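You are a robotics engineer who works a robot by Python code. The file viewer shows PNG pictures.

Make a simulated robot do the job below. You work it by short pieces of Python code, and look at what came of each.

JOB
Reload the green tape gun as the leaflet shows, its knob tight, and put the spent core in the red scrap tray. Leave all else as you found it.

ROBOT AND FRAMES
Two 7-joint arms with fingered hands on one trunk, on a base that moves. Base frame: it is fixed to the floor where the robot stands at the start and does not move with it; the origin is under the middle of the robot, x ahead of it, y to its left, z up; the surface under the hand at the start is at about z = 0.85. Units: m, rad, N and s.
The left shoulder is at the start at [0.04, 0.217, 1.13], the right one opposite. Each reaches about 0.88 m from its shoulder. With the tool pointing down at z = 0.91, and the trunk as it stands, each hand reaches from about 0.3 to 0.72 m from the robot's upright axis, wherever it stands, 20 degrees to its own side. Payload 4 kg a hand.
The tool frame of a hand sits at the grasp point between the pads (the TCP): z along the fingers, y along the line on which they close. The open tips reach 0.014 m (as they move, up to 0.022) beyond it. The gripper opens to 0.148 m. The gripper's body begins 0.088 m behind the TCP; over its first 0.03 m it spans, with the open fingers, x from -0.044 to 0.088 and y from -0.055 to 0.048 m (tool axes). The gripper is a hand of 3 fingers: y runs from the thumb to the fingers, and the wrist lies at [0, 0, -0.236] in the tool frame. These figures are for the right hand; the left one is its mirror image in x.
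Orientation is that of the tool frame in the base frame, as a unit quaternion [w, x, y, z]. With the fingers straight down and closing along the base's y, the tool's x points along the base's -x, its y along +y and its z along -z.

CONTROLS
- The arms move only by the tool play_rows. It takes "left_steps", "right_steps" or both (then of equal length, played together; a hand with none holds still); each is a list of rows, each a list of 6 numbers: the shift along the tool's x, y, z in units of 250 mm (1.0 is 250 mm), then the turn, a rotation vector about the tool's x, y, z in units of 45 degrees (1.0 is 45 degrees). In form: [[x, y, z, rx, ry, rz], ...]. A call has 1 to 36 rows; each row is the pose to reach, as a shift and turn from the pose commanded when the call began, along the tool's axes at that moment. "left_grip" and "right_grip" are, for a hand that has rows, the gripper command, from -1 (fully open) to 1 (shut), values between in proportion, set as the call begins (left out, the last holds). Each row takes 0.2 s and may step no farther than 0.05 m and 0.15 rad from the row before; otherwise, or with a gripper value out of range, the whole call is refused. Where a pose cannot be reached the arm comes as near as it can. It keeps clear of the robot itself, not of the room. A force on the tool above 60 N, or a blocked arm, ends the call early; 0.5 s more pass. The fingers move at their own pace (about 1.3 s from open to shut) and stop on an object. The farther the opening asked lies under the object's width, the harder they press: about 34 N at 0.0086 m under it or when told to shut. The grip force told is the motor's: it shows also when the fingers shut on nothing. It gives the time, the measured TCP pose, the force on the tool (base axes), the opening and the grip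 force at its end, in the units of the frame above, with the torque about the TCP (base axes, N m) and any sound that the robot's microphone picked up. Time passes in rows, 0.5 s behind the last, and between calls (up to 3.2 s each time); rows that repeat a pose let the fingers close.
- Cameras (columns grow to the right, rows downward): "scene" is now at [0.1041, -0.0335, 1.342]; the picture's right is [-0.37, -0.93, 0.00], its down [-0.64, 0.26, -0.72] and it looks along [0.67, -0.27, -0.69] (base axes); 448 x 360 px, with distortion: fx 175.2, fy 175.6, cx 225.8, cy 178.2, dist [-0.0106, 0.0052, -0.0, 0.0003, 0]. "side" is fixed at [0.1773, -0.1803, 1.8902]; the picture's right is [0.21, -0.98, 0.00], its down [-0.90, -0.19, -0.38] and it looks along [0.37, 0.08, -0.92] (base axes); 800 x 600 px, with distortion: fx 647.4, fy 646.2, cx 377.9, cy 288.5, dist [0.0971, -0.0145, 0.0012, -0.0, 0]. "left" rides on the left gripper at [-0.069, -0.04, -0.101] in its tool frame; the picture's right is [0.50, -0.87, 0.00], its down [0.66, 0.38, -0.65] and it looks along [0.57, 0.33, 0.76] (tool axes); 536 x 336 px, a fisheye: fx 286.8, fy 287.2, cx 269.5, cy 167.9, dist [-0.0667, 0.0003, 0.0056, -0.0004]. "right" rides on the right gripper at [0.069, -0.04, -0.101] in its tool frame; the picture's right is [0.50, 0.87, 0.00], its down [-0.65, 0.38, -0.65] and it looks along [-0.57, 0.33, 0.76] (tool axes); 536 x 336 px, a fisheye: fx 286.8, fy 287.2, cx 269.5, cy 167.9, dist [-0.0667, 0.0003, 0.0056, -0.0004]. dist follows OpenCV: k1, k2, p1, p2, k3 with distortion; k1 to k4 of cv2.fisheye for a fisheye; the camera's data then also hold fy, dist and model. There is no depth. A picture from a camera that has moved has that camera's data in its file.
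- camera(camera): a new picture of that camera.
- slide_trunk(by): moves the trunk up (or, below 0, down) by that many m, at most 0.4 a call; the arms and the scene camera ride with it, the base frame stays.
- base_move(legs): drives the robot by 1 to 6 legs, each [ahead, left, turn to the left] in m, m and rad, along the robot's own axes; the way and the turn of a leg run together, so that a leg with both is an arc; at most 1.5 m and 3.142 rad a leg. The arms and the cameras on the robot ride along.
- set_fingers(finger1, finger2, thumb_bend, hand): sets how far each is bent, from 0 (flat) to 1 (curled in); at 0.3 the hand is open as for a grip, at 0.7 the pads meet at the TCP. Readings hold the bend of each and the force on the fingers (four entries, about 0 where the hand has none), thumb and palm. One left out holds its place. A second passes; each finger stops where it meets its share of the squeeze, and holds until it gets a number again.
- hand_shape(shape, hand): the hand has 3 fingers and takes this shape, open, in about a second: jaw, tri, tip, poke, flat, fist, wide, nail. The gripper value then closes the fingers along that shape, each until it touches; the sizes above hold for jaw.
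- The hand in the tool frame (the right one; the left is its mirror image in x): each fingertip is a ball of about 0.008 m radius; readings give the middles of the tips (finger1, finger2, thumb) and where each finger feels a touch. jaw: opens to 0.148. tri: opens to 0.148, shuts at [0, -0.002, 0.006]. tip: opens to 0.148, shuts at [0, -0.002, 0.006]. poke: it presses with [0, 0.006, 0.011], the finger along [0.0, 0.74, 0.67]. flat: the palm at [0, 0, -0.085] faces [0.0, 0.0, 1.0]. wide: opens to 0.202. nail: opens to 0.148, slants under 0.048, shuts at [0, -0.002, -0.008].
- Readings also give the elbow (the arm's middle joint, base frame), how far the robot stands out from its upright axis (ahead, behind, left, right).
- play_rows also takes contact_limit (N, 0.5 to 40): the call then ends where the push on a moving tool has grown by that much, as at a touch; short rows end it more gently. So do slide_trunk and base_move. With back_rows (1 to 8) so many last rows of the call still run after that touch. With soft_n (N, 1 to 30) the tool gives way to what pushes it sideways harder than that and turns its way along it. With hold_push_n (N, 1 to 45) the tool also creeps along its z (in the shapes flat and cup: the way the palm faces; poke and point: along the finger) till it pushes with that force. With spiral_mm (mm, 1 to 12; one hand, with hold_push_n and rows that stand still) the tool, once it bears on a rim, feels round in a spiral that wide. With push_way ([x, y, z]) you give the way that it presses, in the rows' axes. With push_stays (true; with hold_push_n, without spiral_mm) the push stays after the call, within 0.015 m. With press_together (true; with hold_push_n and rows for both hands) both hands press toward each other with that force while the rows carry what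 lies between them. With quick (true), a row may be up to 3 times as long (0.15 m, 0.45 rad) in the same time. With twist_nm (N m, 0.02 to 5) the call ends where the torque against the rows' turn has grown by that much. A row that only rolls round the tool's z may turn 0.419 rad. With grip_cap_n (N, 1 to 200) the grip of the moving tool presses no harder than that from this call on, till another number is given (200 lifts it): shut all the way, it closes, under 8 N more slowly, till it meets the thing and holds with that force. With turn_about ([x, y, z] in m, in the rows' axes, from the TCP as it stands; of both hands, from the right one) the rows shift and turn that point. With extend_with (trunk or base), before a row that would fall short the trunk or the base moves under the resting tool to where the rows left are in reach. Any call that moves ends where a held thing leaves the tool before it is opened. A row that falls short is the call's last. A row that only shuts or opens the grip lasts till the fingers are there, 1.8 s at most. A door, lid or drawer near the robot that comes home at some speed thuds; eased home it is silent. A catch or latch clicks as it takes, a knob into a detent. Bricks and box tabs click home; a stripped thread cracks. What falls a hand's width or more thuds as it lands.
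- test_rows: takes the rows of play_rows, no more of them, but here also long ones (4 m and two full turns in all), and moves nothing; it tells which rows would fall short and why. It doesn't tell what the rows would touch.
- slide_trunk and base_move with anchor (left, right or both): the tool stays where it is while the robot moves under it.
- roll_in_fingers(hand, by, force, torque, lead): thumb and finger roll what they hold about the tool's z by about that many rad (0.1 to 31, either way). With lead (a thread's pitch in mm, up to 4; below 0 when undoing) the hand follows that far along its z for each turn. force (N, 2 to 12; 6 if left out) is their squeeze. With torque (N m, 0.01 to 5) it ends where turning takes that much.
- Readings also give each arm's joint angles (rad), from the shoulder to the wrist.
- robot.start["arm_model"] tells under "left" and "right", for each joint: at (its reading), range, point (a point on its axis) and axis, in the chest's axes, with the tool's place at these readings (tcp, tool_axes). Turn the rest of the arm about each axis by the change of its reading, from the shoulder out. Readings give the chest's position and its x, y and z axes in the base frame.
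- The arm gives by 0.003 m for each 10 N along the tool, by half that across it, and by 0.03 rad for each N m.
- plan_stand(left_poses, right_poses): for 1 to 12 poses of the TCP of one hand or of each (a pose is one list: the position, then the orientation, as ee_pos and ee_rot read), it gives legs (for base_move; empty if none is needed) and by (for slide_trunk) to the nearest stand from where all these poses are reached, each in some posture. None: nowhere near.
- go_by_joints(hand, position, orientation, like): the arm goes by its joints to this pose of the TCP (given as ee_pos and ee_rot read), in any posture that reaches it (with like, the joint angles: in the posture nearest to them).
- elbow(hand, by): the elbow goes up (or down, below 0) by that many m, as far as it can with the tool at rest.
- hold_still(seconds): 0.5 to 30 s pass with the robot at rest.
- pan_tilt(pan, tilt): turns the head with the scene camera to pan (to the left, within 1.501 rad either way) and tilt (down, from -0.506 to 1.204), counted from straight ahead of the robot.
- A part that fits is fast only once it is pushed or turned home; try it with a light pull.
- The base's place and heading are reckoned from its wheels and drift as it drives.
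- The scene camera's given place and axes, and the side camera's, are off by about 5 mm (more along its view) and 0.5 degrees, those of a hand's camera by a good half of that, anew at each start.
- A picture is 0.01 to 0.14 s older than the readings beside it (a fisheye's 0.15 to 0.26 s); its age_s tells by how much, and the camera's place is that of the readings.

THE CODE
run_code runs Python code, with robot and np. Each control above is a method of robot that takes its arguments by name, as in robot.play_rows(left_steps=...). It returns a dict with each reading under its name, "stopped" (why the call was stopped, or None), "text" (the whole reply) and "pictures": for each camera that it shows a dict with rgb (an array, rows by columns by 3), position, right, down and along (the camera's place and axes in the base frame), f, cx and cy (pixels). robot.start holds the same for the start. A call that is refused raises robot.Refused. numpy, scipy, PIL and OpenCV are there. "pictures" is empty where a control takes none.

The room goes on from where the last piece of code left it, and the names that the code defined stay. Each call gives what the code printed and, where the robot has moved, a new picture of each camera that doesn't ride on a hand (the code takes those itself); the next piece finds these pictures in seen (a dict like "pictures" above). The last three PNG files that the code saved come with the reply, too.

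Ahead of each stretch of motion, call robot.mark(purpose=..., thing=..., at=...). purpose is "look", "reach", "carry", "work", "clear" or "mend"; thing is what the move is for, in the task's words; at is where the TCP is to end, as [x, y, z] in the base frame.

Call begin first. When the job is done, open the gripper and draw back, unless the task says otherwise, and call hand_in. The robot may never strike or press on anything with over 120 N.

Request:
begin()

```text
The code runs in /workdir/runs/start0.
t: 0.0
left_ee_pos: [0.4496, 0.0383, 1.1295]
left_ee_rot: [-0.001, 0.0, 1.0, 0.0]
left_contact_force: [0.3, -0.4, -1.1]
left_moment: [0.02, -0.02, 0.03]
left_gripper_width: 0.148
left_finger_force: 0.1
left_shape: jaw
left_bend: [0.3, 0.3, 0.3]
left_finger forces: [0.0, 0.0, 0.0, 0.1, 0.0, 0.1]
left_fingertips: [[-0.0708, 0.0405, 0.006], [0.0711, 0.0415, 0.0062], [0.0004, -0.0819, 0.0062]]
left_joint angles: [2.105, 0.3, -1.576, 1.564, -1.794, 2.129, -1.004]
left_elbow: [0.3509, 0.2946, 1.3126]
right_ee_pos: [0.3808, -0.3555, 1.0656]
right_ee_rot: [-0.001, 0.0, 1.0, 0.001]
right_contact_force: [-0.4, 0.2, 0.3]
right_moment: [0.01, 0.0, 0.05]
right_gripper_width: 0.1477
right_finger_force: 0.1
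right_shape: jaw
right_bend: [0.3, 0.3, 0.3]
right_finger forces: [0.0, 0.0, 0.0, 0.1, 0.0, 0.1]
right_fingertips: [[0.0715, 0.041, 0.0058], [-0.0714, 0.0406, 0.0061], [-0.0003, -0.0818, 0.0061]]
right_joint angles: [-0.232, 2.398, 0.223, 2.004, -1.244, 1.403, 1.655]
right_elbow: [0.1321, -0.4565, 1.3888]
trunk travel left (down, up): [-0.3, 0.206]
robot x, y, heading: [-0.0031, 0.0011, -0.002]
stands out: [0.545, 0.276, 0.355, 0.54]
chest position: [0.0036, -0.0015, 1.1294]
chest axes: [[1.0, 0.0, -0.0039], [0.0, 1.0, 0.0012], [0.0039, -0.0012, 1.0]]
head pan, tilt: [-0.384, 0.759]
at 0 s; pictures: scene, side
```

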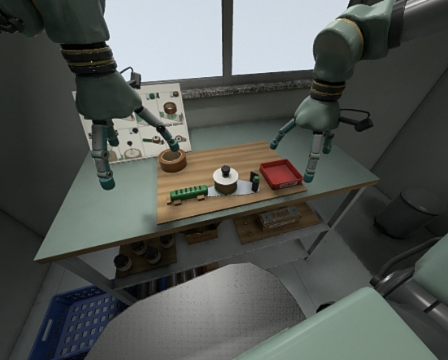

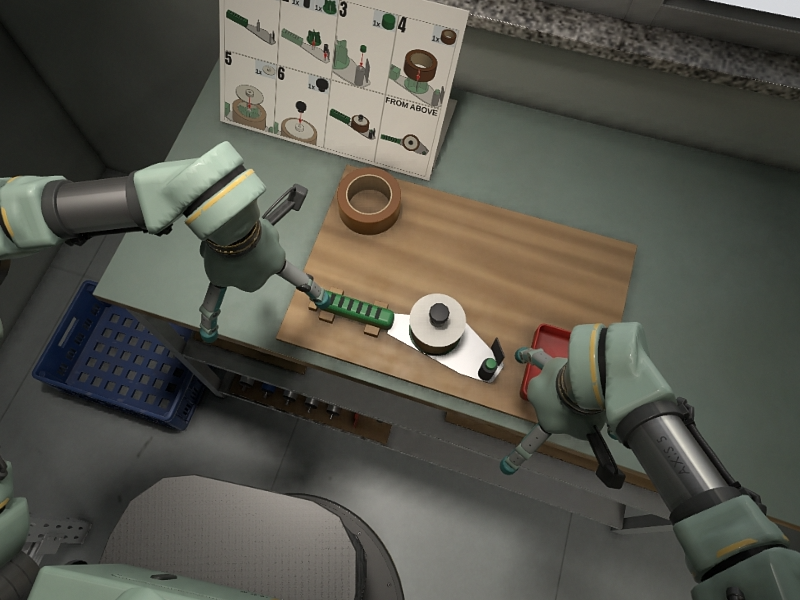

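```python
from PIL import Image
import cv2, os
print(os.getcwd())
print(robot.start.keys())
P=robot.start['pictures']
for k,v in P.items():
    print(k,{a:(b if a!='rgb' else b.shape) for a,b in v.items()})
def crop(rgb,box,s,name):
    im=Image.fromarray(rgb).crop(box); im=im.resize((int(im.width*s),int(im.height*s)),Image.LANCZOS); im.save(name)
crop(P['side']['rgb'],(205,0,485,190),5,'a.png')
crop(P['side']['rgb'],(290,260,580,420),5,'b.png')
crop(P['scene']['rgb'],(60,70,320,230),5,'c.png')
print(robot.start['arm_model'])
```

```text
/workdir/runs/start0
dict_keys(['stopped', 'text', 't', 'left_ee_pos', 'left_ee_rot', 'left_contact_force', 'left_moment', 'left_gripper_width', 'left_finger_force', 'left_shape', 'left_bend', 'left_finger forces', 'left_fingertips', 'left_joint angles', 'left_elbow', 'right_ee_pos', 'right_ee_rot', 'right_contact_force', 'right_moment', 'right_gripper_width', 'right_finger_force', 'right_shape', 'right_bend', 'right_finger forces', 'right_fingertips', 'right_joint angles', 'right_elbow', 'trunk travel left (down, up)', 'robot x, y, heading', 'stands out', 'chest position', 'chest axes', 'head pan, tilt', 'pictures', 'arm_model'])
scene {'position': array([ 0.1041, -0.0335,  1.342 ]), 'right': array([-3.746e-01, -9.272e-01,  3.000e-04]), 'down': array([-0.6406,  0.2586, -0.723 ]), 'along': array([ 0.6703, -0.271 , -0.6909]), 'f': 175.2, 'cx': 225.8, 'cy': 178.2, 'fy': 175.6, 'dist': array([-0.0106,  0.0052, -0.    ,  0.0003,  0.    ]), 'model': 'radial', 'age_s': 0.137, 'rgb': (360, 448, 3)}
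right {'position': array([ 0.3142, -0.3963,  1.1659]), 'right': array([-0.5004,  0.8658,  0.0029]), 'down': array([0.657 , 0.3776, 0.6525]), 'along': array([ 0.5638,  0.3284, -0.7577]), 'f': 286.8, 'cx': 269.5, 'cy': 167.9, 'fy': 287.2, 'dist': array([-0.0667,  0.0003,  0.0056, -0.0004]), 'model': 'fisheye', 'age_s': 0.215, 'rgb': (336, 536, 3)}
left {'position': array([5.1840e-01, 7.0000e-04, 1.2316e+00]), 'right': array([-4.987e-01, -8.668e-01,  5.000e-04]), 'down': array([-0.6544,  0.3769,  0.6555]), 'along': array([-0.5684,  0.3265, -0.7553]), 'f': 286.8, 'cx': 269.5, 'cy': 167.9, 'fy': 287.2, 'dist': array([-0.0667,  0.0003,  0.0056, -0.0004]), 'model': 'fisheye', 'age_s': 0.228, 'rgb': (336, 536, 3)}
side {'position': array([ 0.1773, -0.1803,  1.8902]), 'right': array([ 0.2097, -0.9778,  0.    ]), 'down': array([-0.9038, -0.1938, -0.3816]), 'along': array([ 0.3731,  0.08  , -0.9243]), 'f': 647.4, 'cx': 377.9, 'cy': 288.5, 'fy': 646.2, 'dist': array([ 0.0971, -0.0145,  0.0012, -0.    ,  0.    ]), 'model': 'radial', 'age_s': 0.13, 'rgb': (600, 800, 3)}
{'left': {'at': [2.10452, 0.2995, -1.57638, 1.56364, -1.79455, 2.12965, -1.00304], 'range': [[-1.15192, 2.96706], [-0.40143, 2.56563], [-2.56563, 2.56563], [0.03491, 2.51327], [-2.86234, 2.86234], [-2.86234, 2.86234], [-3.00197, 3.00197]], 'point': [[0.0357, 0.1478, 0.0008], [0.0357, 0.218, 0.0007], [0.1256, 0.2503, 0.0543], [0.3431, 0.2972, 0.1837], [0.391, 0.2216, 0.2118], [0.4405, 0.0415, 0.2403], [0.4409, 0.0414, 0.1853]], 'axis': [[0.0, -1.0, 0.0012], [-0.5121, 0.0011, 0.8589], [-0.8207, -0.2956, -0.489], [0.5107, 0.0043, -0.8598], [-0.2621, 0.9532, -0.1509], [0.4621, 0.7313, 0.5017], [-0.0063, 0.002, 1.0]], 'slides': [False, False, False, False, False, False, False], 'tcp': [0.442, 0.0411, 0.0046], 'tool_axes': [[-1.0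, -0.0005, -0.0063], [-0.0005, 1.0, -0.002], [0.0063, -0.002, -1.0]]}, 'right': {'at': [-0.23283, 2.39843, 0.22305, 2.00381, -1.24407, 1.40324, 1.65492], 'range': [[-1.15192, 2.96706], [-0.40143, 2.56563], [-2.56563, 2.56563], [0.03491, 2.51327], [-2.86234, 2.86234], [-2.86234, 2.86234], [-3.00197, 3.00197]], 'point': [[0.0357, -0.145, 0.0011], [0.0357, -0.2152, 0.0012], [0.054, -0.2892, 0.0799], [0.1263, -0.457, 0.2612], [0.2164, -0.4351, 0.2469], [0.3718, -0.3536, 0.177], [0.3722, -0.3537, 0.122]], 'axis': [[0.0, -1.0, 0.0012], [-0.9739, 0.0003, 0.227], [0.1672, -0.6757, 0.718], [-0.0657, 0.719, 0.6919], [0.8228, 0.4313, -0.3701], [-0.0697, 0.8625, -0.5012], [0.0065, -0.0007, -1.0]], 'slides': [False, False, False, False, False, False, False], 'tcp': [0.3733, -0.3538, -0.0587], 'tool_axes': [[-1.0, -0.0003, -0.0065], [-0.0003, 1.0, -0.0007], [0.0065, -0.0007, -1.0]]}}
at 0 s; pictures: a.png, b.png, c.png
```

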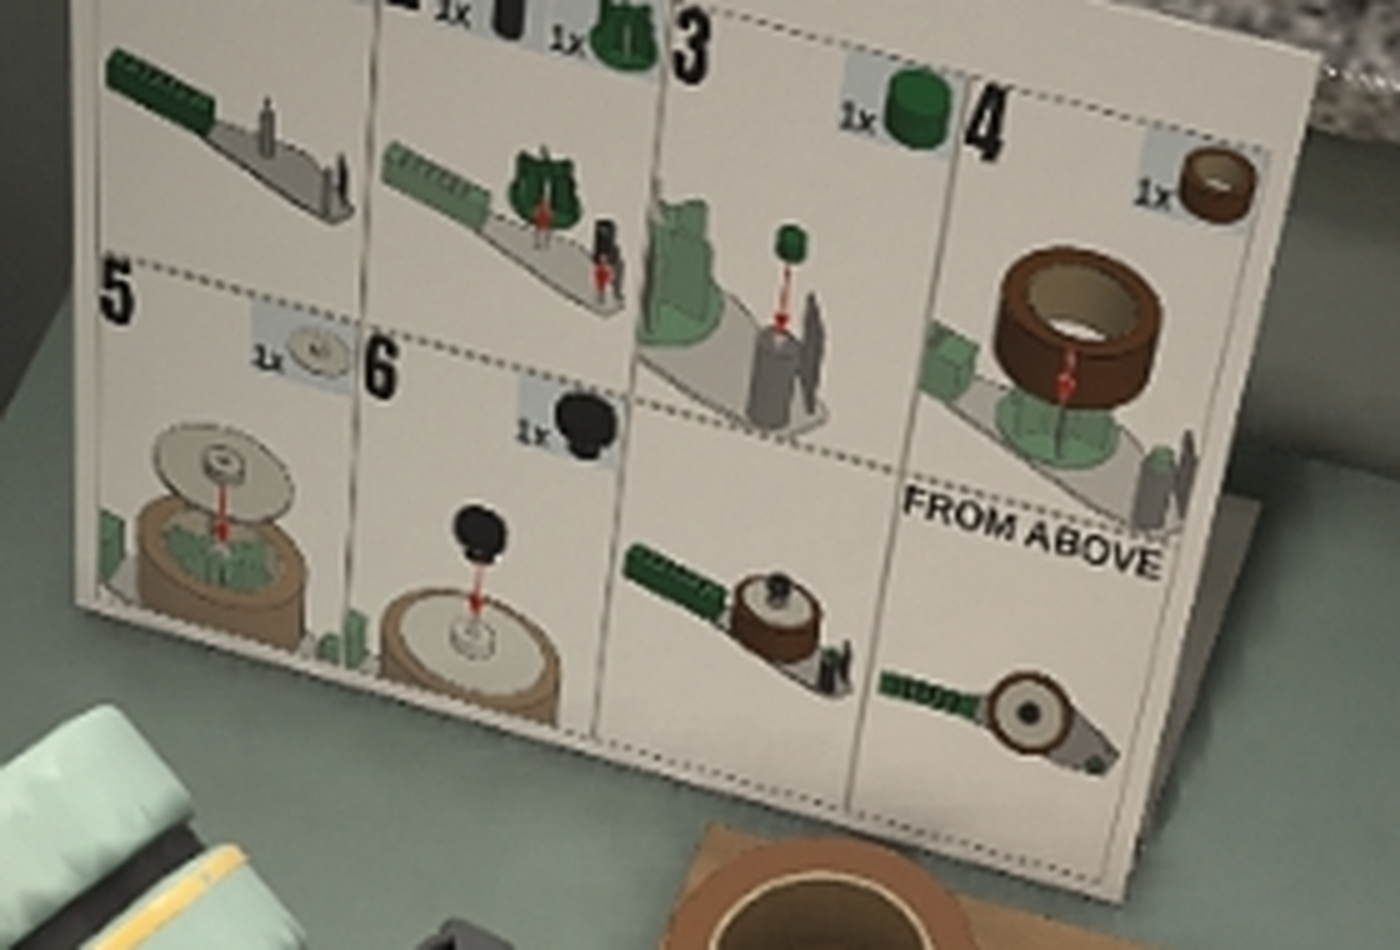

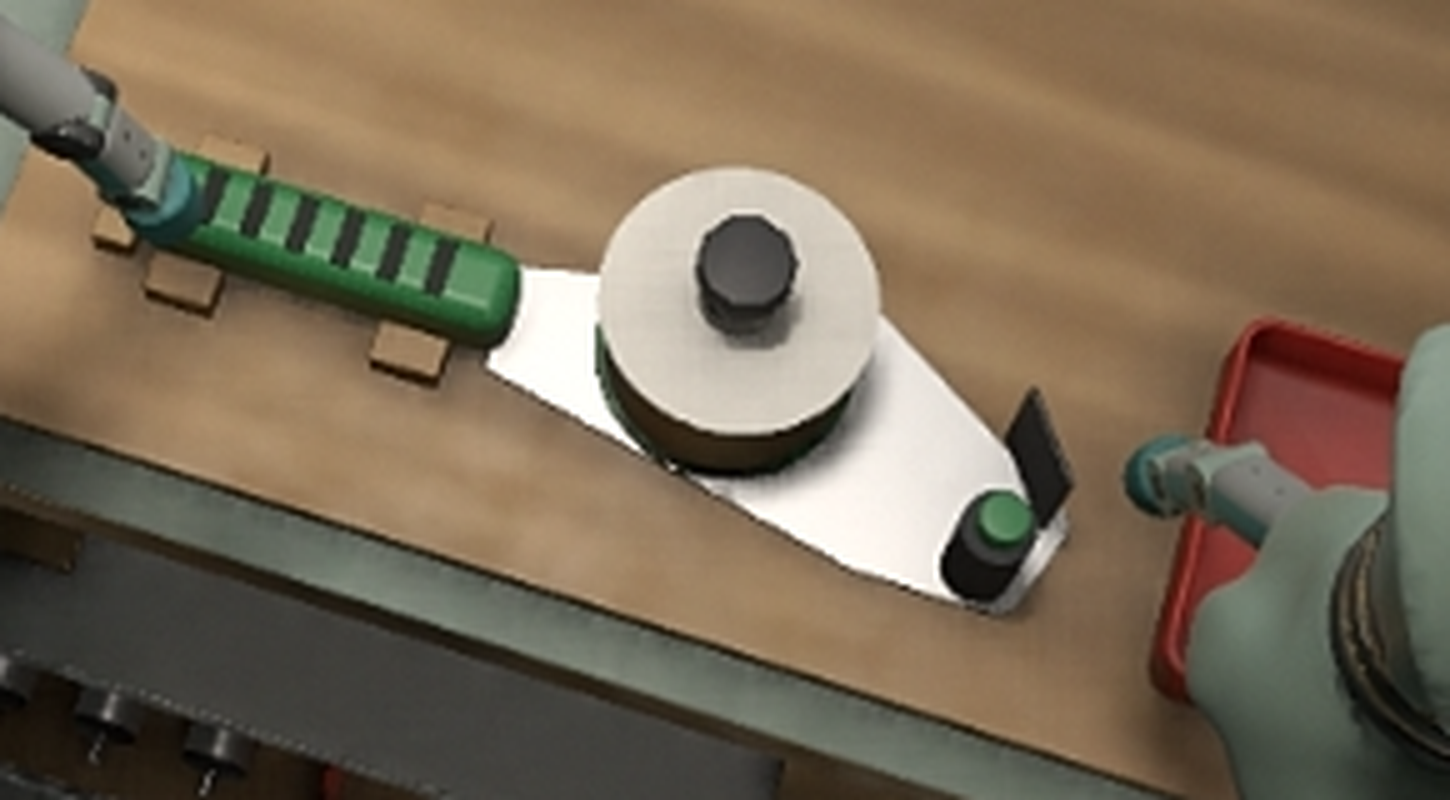

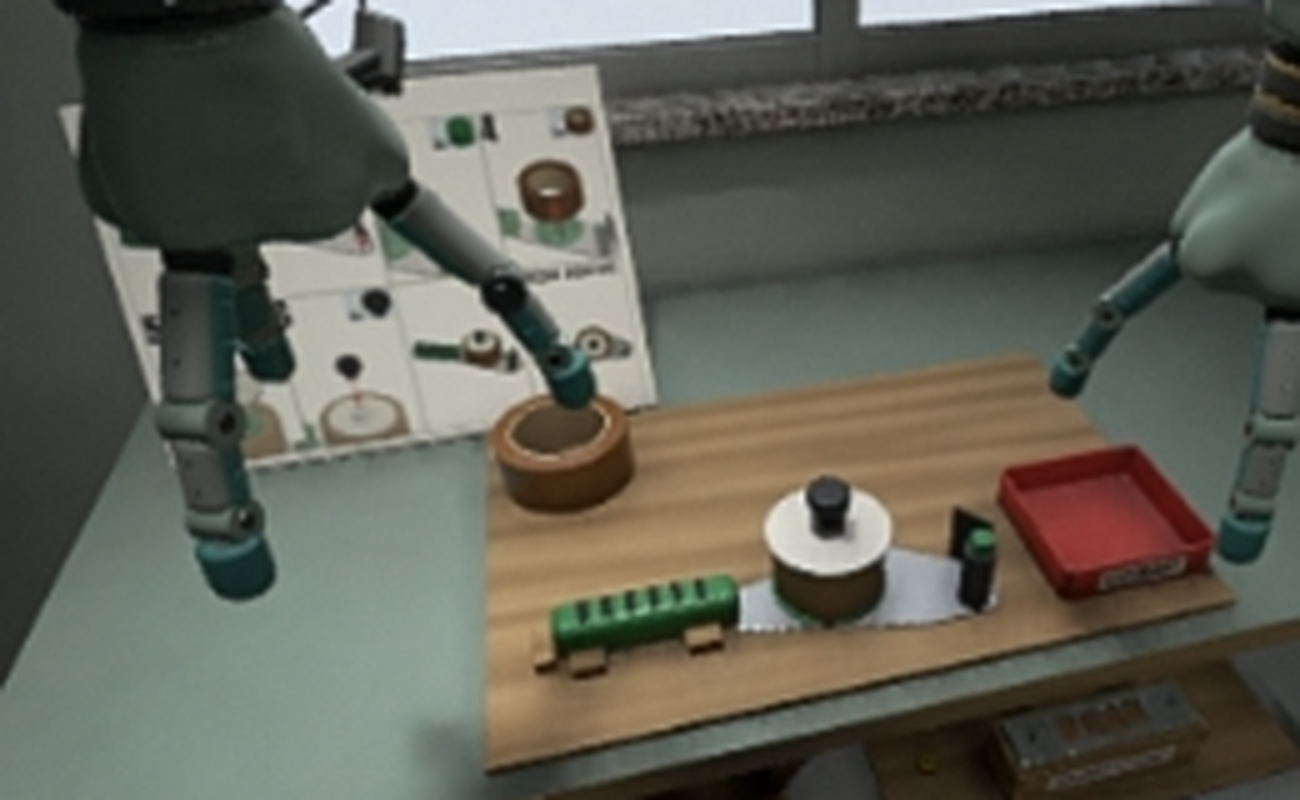

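```python
r=robot.camera(camera='right'); R0=r['pictures']['right']
l=robot.camera(camera='left'); L0=l['pictures']['left']
crop(R0['rgb'],(0,0,536,336),2.5,'a.png')
crop(L0['rgb'],(0,0,536,336),2.5,'b.png')
print(r['text'])
```

```text
taken
at 0 s; pictures: a.png, b.png
```

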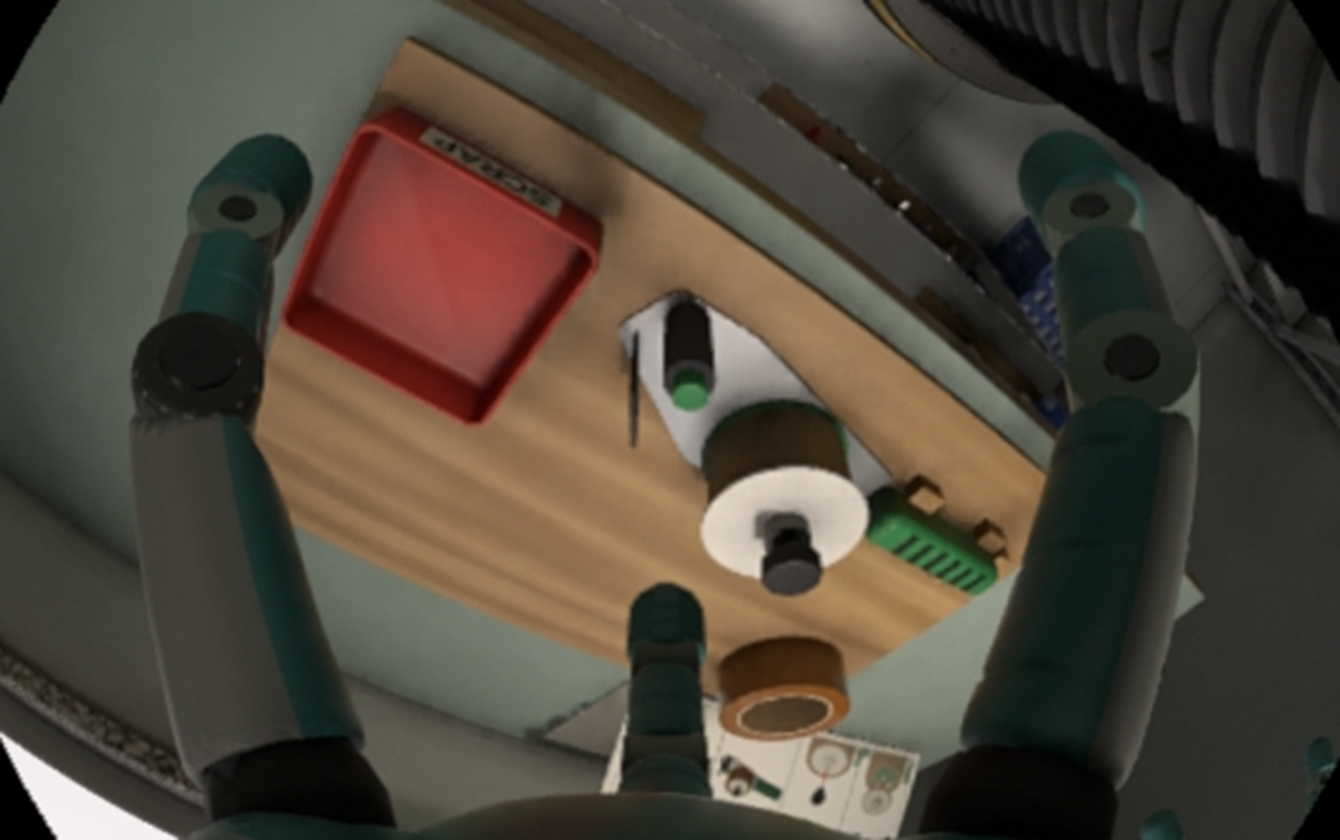

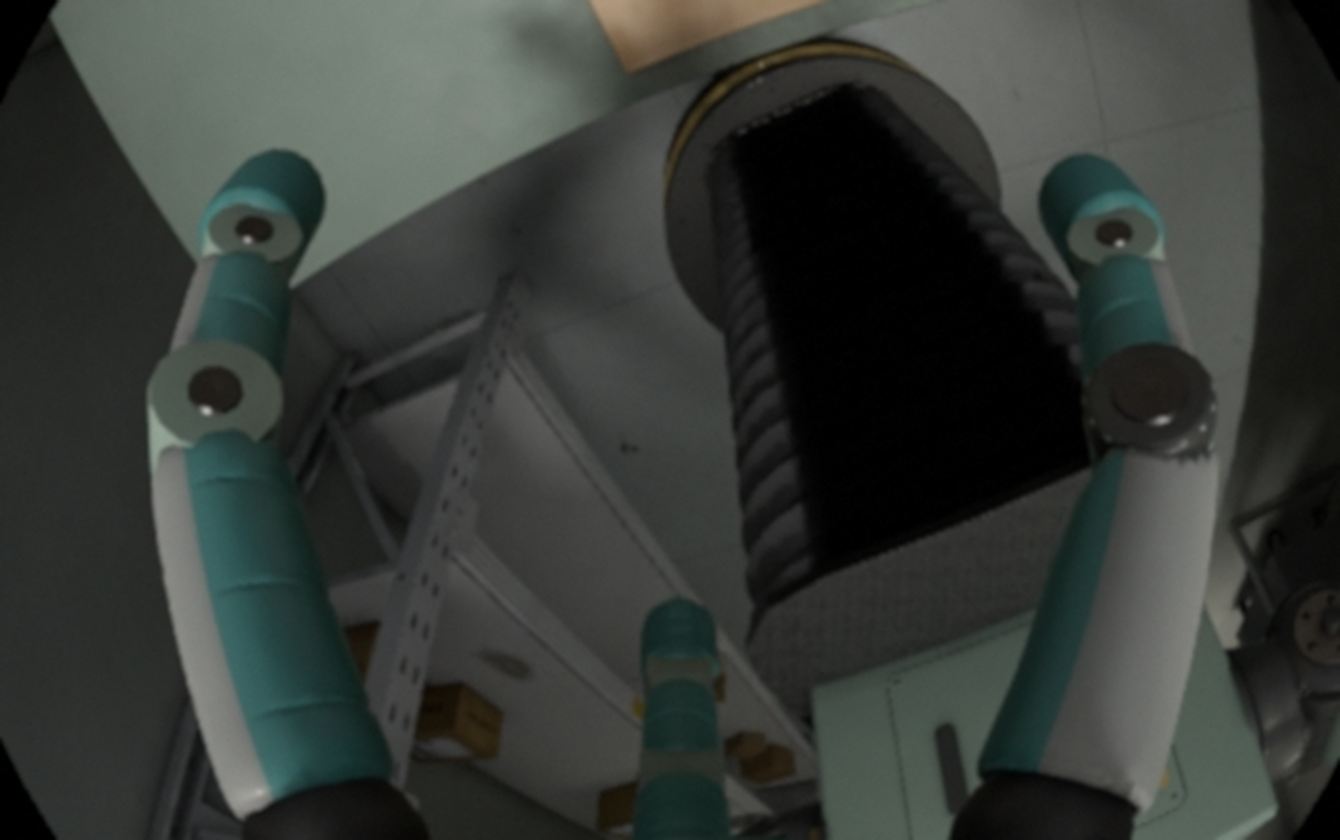

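```python
from scipy.spatial.transform import Rotation as Rot
from scipy.optimize import least_squares
np.set_printoptions(precision=4,suppress=True,linewidth=160)
def K(c): return np.array([[c['f'],0,c['cx']],[0,c['fy'],c['cy']],[0,0,1.]])
def Rc(c):
    M=np.array([c['right'],c['down'],c['along']],float); U,S,Vt=np.linalg.svd(M); return U@Vt
def ray(c,u,v):
    p=np.array([[[u,v]]],float)
    if c['model']=='fisheye':
        x=(u-c['cx'])/c['f']; y=(v-c['cy'])/c['fy']; td=np.hypot(x,y); th=td; k=c['dist']
        for _ in range(30): th=td/(1+k[0]*th**2+k[1]*th**4+k[2]*th**6+k[3]*th**8)
        d=np.array([np.sin(th)*x/max(td,1e-9),np.sin(th)*y/max(td,1e-9),np.cos(th)])
    else:
        q=cv2.undistortPoints(p,K(c),np.array(c['dist'],float))[0,0]; d=np.array([q[0],q[1],1])
    d=Rc(c).T@d; return d/np.linalg.norm(d)
def proj(c,X):
    X=np.atleast_2d(np.array(X,float)); Y=(X-c['position'])@Rc(c).T
    if c['model']=='fisheye':
        rr=np.hypot(Y[:,0],Y[:,1]); th=np.arctan2(rr,Y[:,2]); k=c['dist']
        td=th*(1+k[0]*th**2+k[1]*th**4+k[2]*th**6+k[3]*th**8); rr=np.maximum(rr,1e-9)
        return np.c_[c['cx']+c['f']*td*Y[:,0]/rr,c['cy']+c['fy']*td*Y[:,1]/rr]
    return cv2.projectPoints(Y,np.zeros(3),np.zeros(3),K(c),np.array(c['dist'],float))[0][:,0]
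def onz(c,u,v,z):
    d=ray(c,u,v); return c['position']+d*(z-c['position'][2])/d[2]
def tri(obs):
    A=np.zeros((3,3)); b=np.zeros(3)
    for c,u,v in obs:
        d=ray(c,u,v); M=np.eye(3)-np.outer(d,d); A+=M; b+=M@c['position']
    X=np.linalg.solve(A,b); return X,[np.round(proj(c,X)[0]-[u,v],1) for c,u,v in obs]
S0=P['side']; C0=P['scene']
def sd(x,y): return (S0,290+x/5-.5,260+y/5-.5)
def sc(x,y): return (C0,60+x/5-.5,70+y/5-.5)
def rh(x,y): return (R0,x/2.5-.5,y/2.5-.5)
print('knobtop',tri([sd(747,262),sc(828,490),rh(791,574)]))
print('disc',tri([sd(740,301),sc(828,530),rh(785,522)]))
print('cap',tri([sd(1005,517),sc(982,537),rh(689,393)]))
print('board corner near left',tri([(S0,277,338),sc(486,770),(L0,632/2.5,72/2.5)]))
print('board corner near right',tri([sc(1236,600),rh(410,40)]))
print('board corner far right',tri([(S0,636,245),sc(1033,354)]))
print('roll top',tri([(S0,369.5,194),sc(560,428),rh(784,714)]))
print('tray far left',tri([sd(1258,318),sc(1000,470),rh(478,424)]))
crop(S0['rgb'],(320,150,420,250),9,'a.png')
crop(S0['rgb'],(390,280,490,370),10,'b.png')
crop(R0['rgb'],(250,130,400,310),6,'c.png')
```

```text
knobtop (array([ 0.535 , -0.2017,  0.9511]), [array([1.2, 2. ]), array([-0.9, -0. ]), array([-0.9,  1. ])])
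disc (array([ 0.5346, -0.2016,  0.9152]), [array([0.5, 2.2]), array([-0.8, -0.3]), array([-1.1,  0.5])])
cap (array([ 0.479 , -0.2942,  0.9239]), [array([1.4, 2.6]), array([-1.1, -0.2]), array([-0.8,  0.9])])
board corner near left (array([0.4615, 0.0556, 0.8678]), [array([-2.9,  3.6]), array([-0.6, -1.1]), array([ 1.4, -3.9])])
board corner near right (array([ 0.4038, -0.4756,  0.8637]), [array([-1. , -0.7]), array([ 0.2, -3.4])])
board corner far right (array([ 0.765 , -0.5196,  0.857 ]), [array([2.6, 2.9]), array([-1.2, -0.4])])
roll top (array([ 0.7433, -0.0441,  0.9065]), [array([0.1, 1.5]), array([-0.6, -0.2]), array([-0.9,  0.2])])
tray far left (array([ 0.5723, -0.3669,  0.8922]), [array([0.7, 2.4]), array([-1. , -0.3]), array([-1.3,  0.4])])
at 0 s; pictures: a.png, b.png, c.png
```

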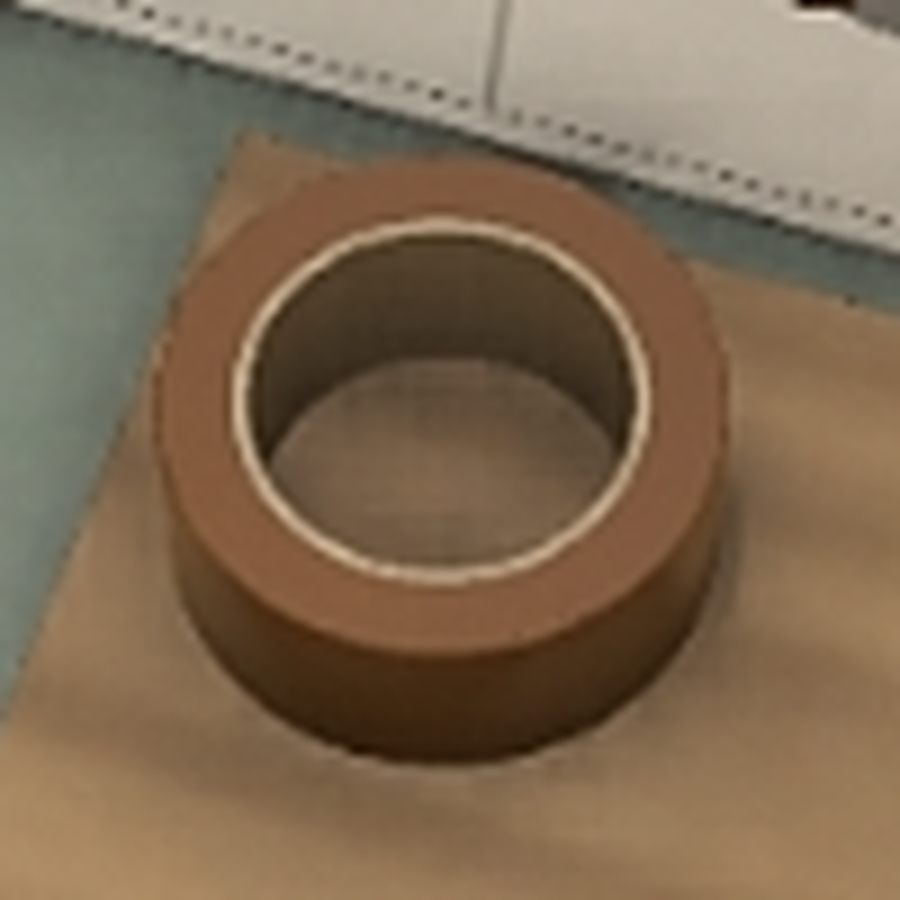

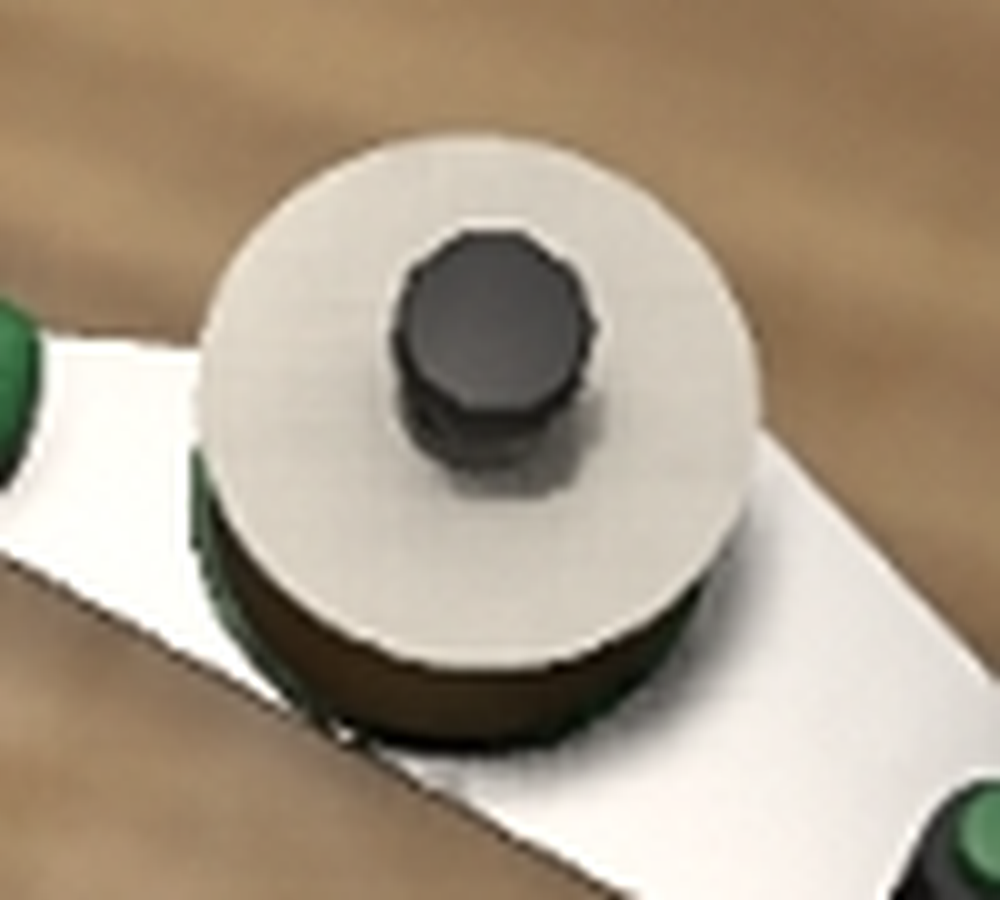

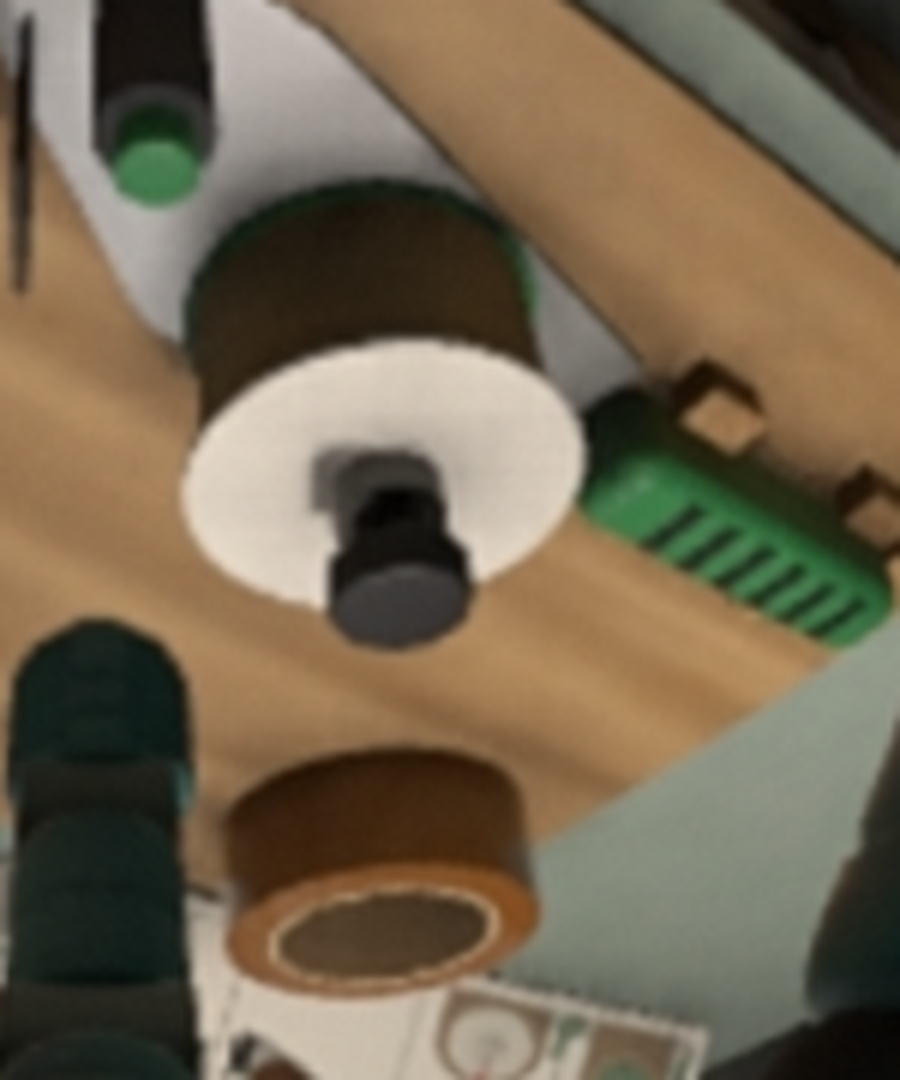

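```python
def circ(x,y,z,r,n=240):
    a=np.linspace(0,2*np.pi,n,endpoint=False); return np.c_[x+r*np.cos(a),y+r*np.sin(a),np.full(n,z)]
def fitc(c,pts,z):
    X=np.array([onz(c,u,v,z) for u,v in pts])[:,:2]
    f=least_squares(lambda p:np.hypot(*(X-p[:2]).T)-p[2],[*X.mean(0),0.03]); return f.x,np.abs(f.fun).max()
def cp(pts,x0,y0,s): return [(x0+x/s-.5,y0+y/s-.5) for x,y in pts]
discS=cp([(480,133),(300,190),(198,400),(270,580),(480,668),(680,590),(762,400),(680,210)],390,280,10)
discR=cp([(183,492),(250,392),(420,338),(540,370),(585,455),(540,548),(260,590),(205,545)],250,130,6)
knobS=cp([(490,230),(392,325),(490,412),(595,325),(420,262),(565,262)],390,280,10)
knobR=cp([(330,610),(400,564),(470,598),(400,648),(350,635),(450,632)],250,130,6)
rollS=cp([(152,400),(440,152),(732,400),(440,655),(240,222),(640,222),(240,585),(640,580)],320,150,9)
rollSi=cp([(246,400),(440,232),(637,400),(440,570)],320,150,9)
rollR=cp([(227,945),(380,862),(541,905),(380,996),(290,880),(470,866),(280,987),(480,970)],250,130,6)
for z in (0.905,0.91,0.915,0.92): print('disc',z,fitc(S0,discS,z),fitc(R0,discR,z))
for z in (0.945,0.95,0.955): print('knob',z,fitc(S0,knobS,z),fitc(R0,knobR,z))
for z in (0.9,0.905,0.91): print('roll',z,fitc(S0,rollS,z),fitc(S0,rollSi,z),fitc(R0,rollR,z))
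def overlay(c,curves,box,s,name):
    im=np.array(Image.fromarray(c['rgb']).crop(box).resize((int((box[2]-box[0])*s),int((box[3]-box[1])*s)),Image.BICUBIC))
    cols=[(255,0,0),(0,255,0),(0,160,255),(255,255,0),(255,0,255),(0,255,255),(255,128,0),(255,255,255)]
    for i,X in enumerate(curves):
        uv=(proj(c,X)+.5-np.array(box[:2]))*s
        for p in uv: cv2.circle(im,(int(p[0]),int(p[1])),1,cols[i%8],-1)
    Image.fromarray(im).save(name)
gx,gy=0.5355,-0.2016
cur=[circ(gx,gy,0.951,0.015,60),circ(gx,gy,0.939,0.015,60),circ(gx,gy,0.925,0.012,60),circ(gx,gy,0.915,0.012,60),circ(gx,gy,0.915,0.045,90),circ(gx,gy,0.865,0.041,90),circ(0.7433,-0.0441,0.9065,0.056,90),circ(0.7433,-0.0441,0.858,0.056,90)]
overlay(R0,cur,(250,130,400,310),6,'a.png')
overlay(C0,cur,(150,140,310,210),8,'b.png')
```

```text
disc 0.905 (array([ 0.543 , -0.2001,  0.0458]), np.float64(0.0009222041356975186)) (array([ 0.5453, -0.1888,  0.0481]), np.float64(0.0010103291727286065))
disc 0.91 (array([ 0.5411, -0.2   ,  0.0455]), np.float64(0.0009175238469899955)) (array([ 0.5409, -0.1928,  0.0472]), np.float64(0.0009909667892679525))
disc 0.915 (array([ 0.5393, -0.1999,  0.0453]), np.float64(0.0009128435579296088)) (array([ 0.5364, -0.1968,  0.0463]), np.float64(0.0009716044057913042))
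disc 0.92 (array([ 0.5374, -0.1998,  0.0451]), np.float64(0.0009081632688374419)) (array([ 0.532 , -0.2008,  0.0454]), np.float64(0.0009522420223118389))
knob 0.945 (array([ 0.5405, -0.1994,  0.0153]), np.float64(0.0005398969448361692)) (array([ 0.5412, -0.1936,  0.0154]), np.float64(0.0008835324137089918))
knob 0.95 (array([ 0.5386, -0.1993,  0.0152]), np.float64(0.000537040951940914)) (array([ 0.5361, -0.1982,  0.0151]), np.float64(0.0008635339426435948))
knob 0.955 (array([ 0.5367, -0.1992,  0.0152]), np.float64(0.0005341849590359531)) (array([ 0.5309, -0.2028,  0.0147]), np.float64(0.0008435354715785361))
roll 0.9 (array([ 0.75  , -0.0405,  0.0564]), np.float64(0.0005734114545331362)) (array([ 0.75  , -0.0407,  0.0381]), np.float64(0.00011920022744226627)) (array([ 0.7523, -0.0333,  0.0579]), np.float64(0.0024642496597085256))
roll 0.905 (array([ 0.7471, -0.0412,  0.0561]), np.float64(0.000570516021956409)) (array([ 0.7471, -0.0414,  0.0379]), np.float64(0.00011859832775810292)) (array([ 0.7441, -0.0401,  0.0568]), np.float64(0.0024179117558948207))
roll 0.91 (array([ 0.7442, -0.0419,  0.0558]), np.float64(0.0005676205893920469)) (array([ 0.7442, -0.0421,  0.0377]), np.float64(0.00011799642808515975)) (array([ 0.7358, -0.0469,  0.0557]), np.float64(0.0023715738517556817))
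at 0 s; pictures: a.png, b.png
```

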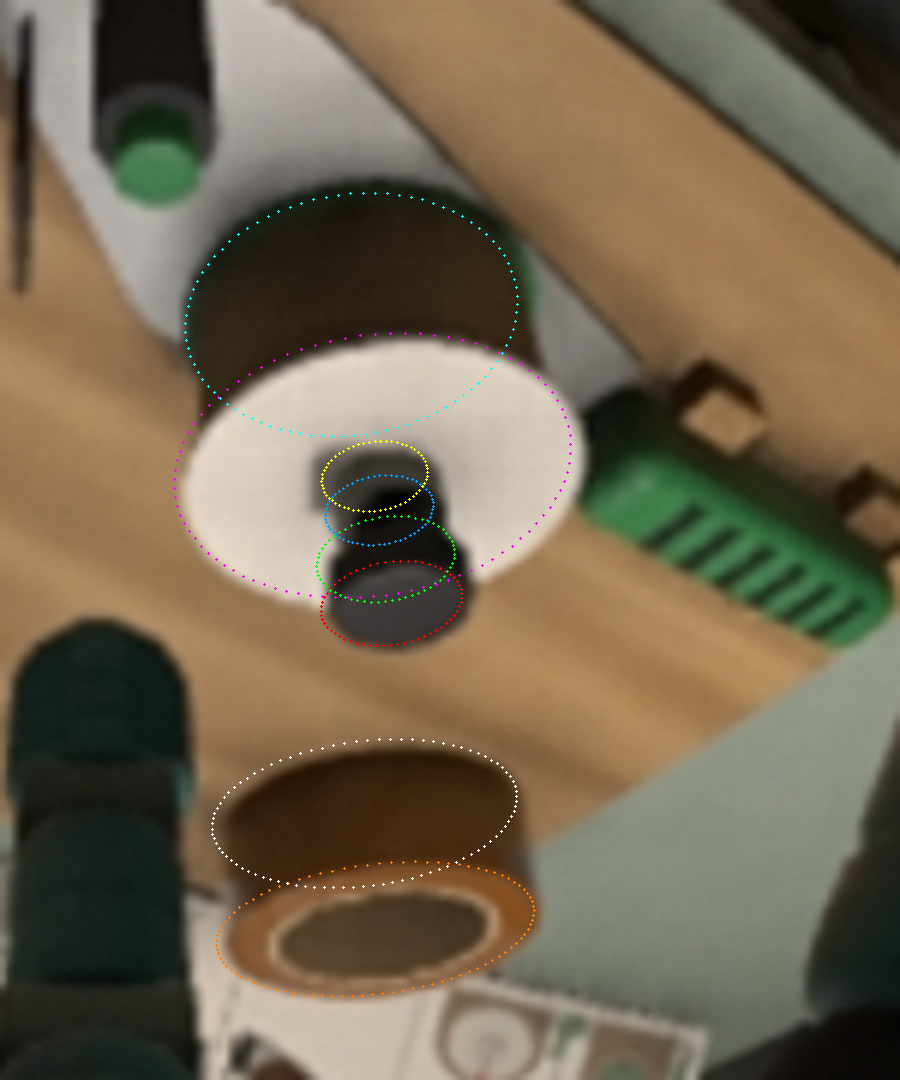

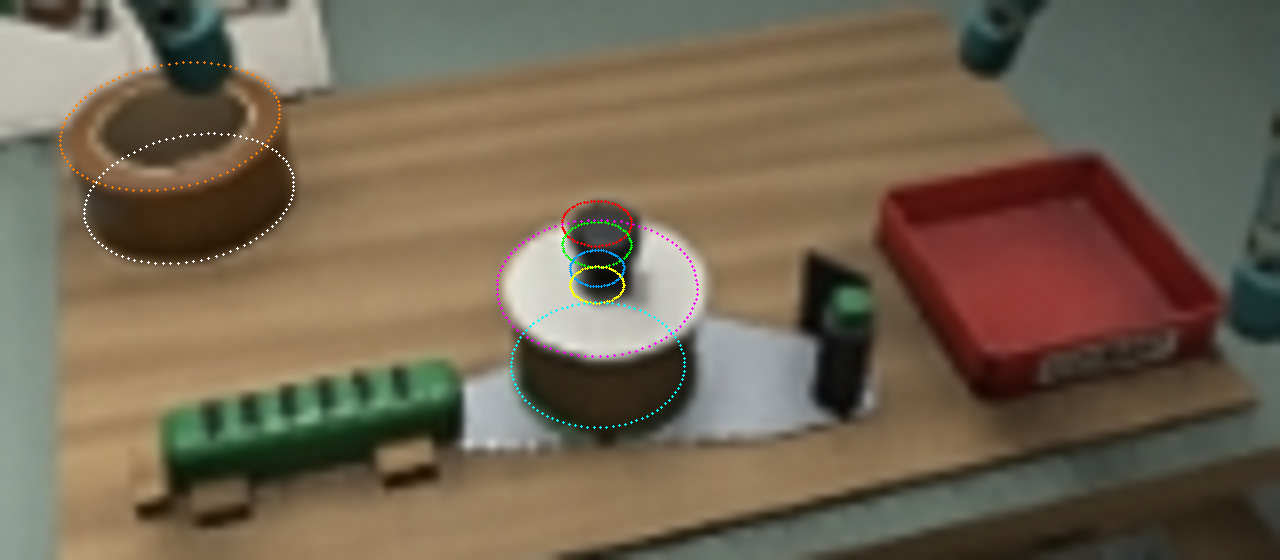

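```python
print('table edge',[onz(S0,*p,0.85) for p in [(95,295),(300,364),(520,440),(650,490)]])
print('leaflet foot',[onz(S0,*p,0.85) for p in [(220,121),(430,180)]], 'top right',tri([(S0,468,11),sc(598,65)]))
print('base rim',[onz(S0,*p,z) for z in (0.2,0.3) for p in [(300,493),(360,520),(400,590)]])
print('cover',tri([(S0,190,476),(C0,140,287)]),tri([(S0,320,507),(C0,251,264)]))
print('tray',[onz(R0,x/2.5,y/2.5,0.892) for x,y in [(478,424),(600,250),(385,112),(285,320)]])
print('blade',tri([sd(1035,388),sc(953,508),rh(633,446)]))
def qdown(yaw):
    R=Rot.from_euler('z',yaw,degrees=True)*Rot.from_matrix(np.diag([-1,1,-1.])); q=R.as_quat(); return [q[3],q[0],q[1],q[2]]
for yl,yr in [(0,0),(-45,30),(-90,60),(-30,90)]:
    print(yl,yr,robot.plan_stand(left_poses=[[0.536,-0.2,0.94]+qdown(yl),[0.536,-0.2,1.03]+qdown(yl)],right_poses=[[0.745,-0.043,0.88]+qdown(yr),[0.745,-0.043,1.0]+qdown(yr),[0.536,-0.2,0.89]+qdown(yr),[0.536,-0.2,1.0]+qdown(yr),[0.5,-0.43,0.89]+qdown(yr)])['text'])
```

```text
table edge [array([0.4848, 0.378 , 0.85  ]), array([0.4379, 0.0073, 0.85  ]), array([ 0.392 , -0.3625,  0.85  ]), array([ 0.3617, -0.5601,  0.85  ])]
leaflet foot [array([0.875 , 0.2798, 0.85  ]), array([ 0.8317, -0.1392,  0.85  ])] top right (array([ 0.9713, -0.1561,  1.1147]), [array([2.6, 1.5]), array([-1.1, -0.2])])
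base rim [array([0.2834, 0.0395, 0.2   ]), array([ 0.2536, -0.1194,  0.2   ]), array([ 0.1269, -0.2437,  0.2   ]), array([0.2771, 0.0265, 0.3   ]), array([ 0.2491, -0.123 ,  0.3   ]), array([ 0.1299, -0.24  ,  0.3   ])]
cover (array([0.2225, 0.062 , 1.0467]), [array([4.6, 0.9]), array([-4.2,  1.3])]) (array([ 0.2067, -0.1066,  1.0353]), [array([ 4.4, 13.1]), array([-8.1, -5.9])])
tray [array([ 0.5714, -0.3647,  0.892 ]), array([ 0.4508, -0.3529,  0.892 ]), array([ 0.4328, -0.464 ,  0.892 ]), array([ 0.5586, -0.4825,  0.892 ])]
blade (array([ 0.5262, -0.2975,  0.9129]), [array([0.6, 2.3]), array([-1. , -0.6]), array([-0.9, -0.4])])
0 0 legs: [[0.15, -0.075, 0.0], [0.0, 0.0, 0.262]]
by: 0.1
-45 30 legs: [[0.15, -0.075, 0.0], [0.0, 0.0, 0.262]]
by: 0.1
-90 60 legs: [[0.15, -0.075, 0.0], [0.0, 0.0, 0.262]]
by: 0.1
-30 90 legs: [[0.15, -0.075, 0.0], [0.0, 0.0, 0.262]]
by: 0.1
at 0 s; pictures: scene, side
```

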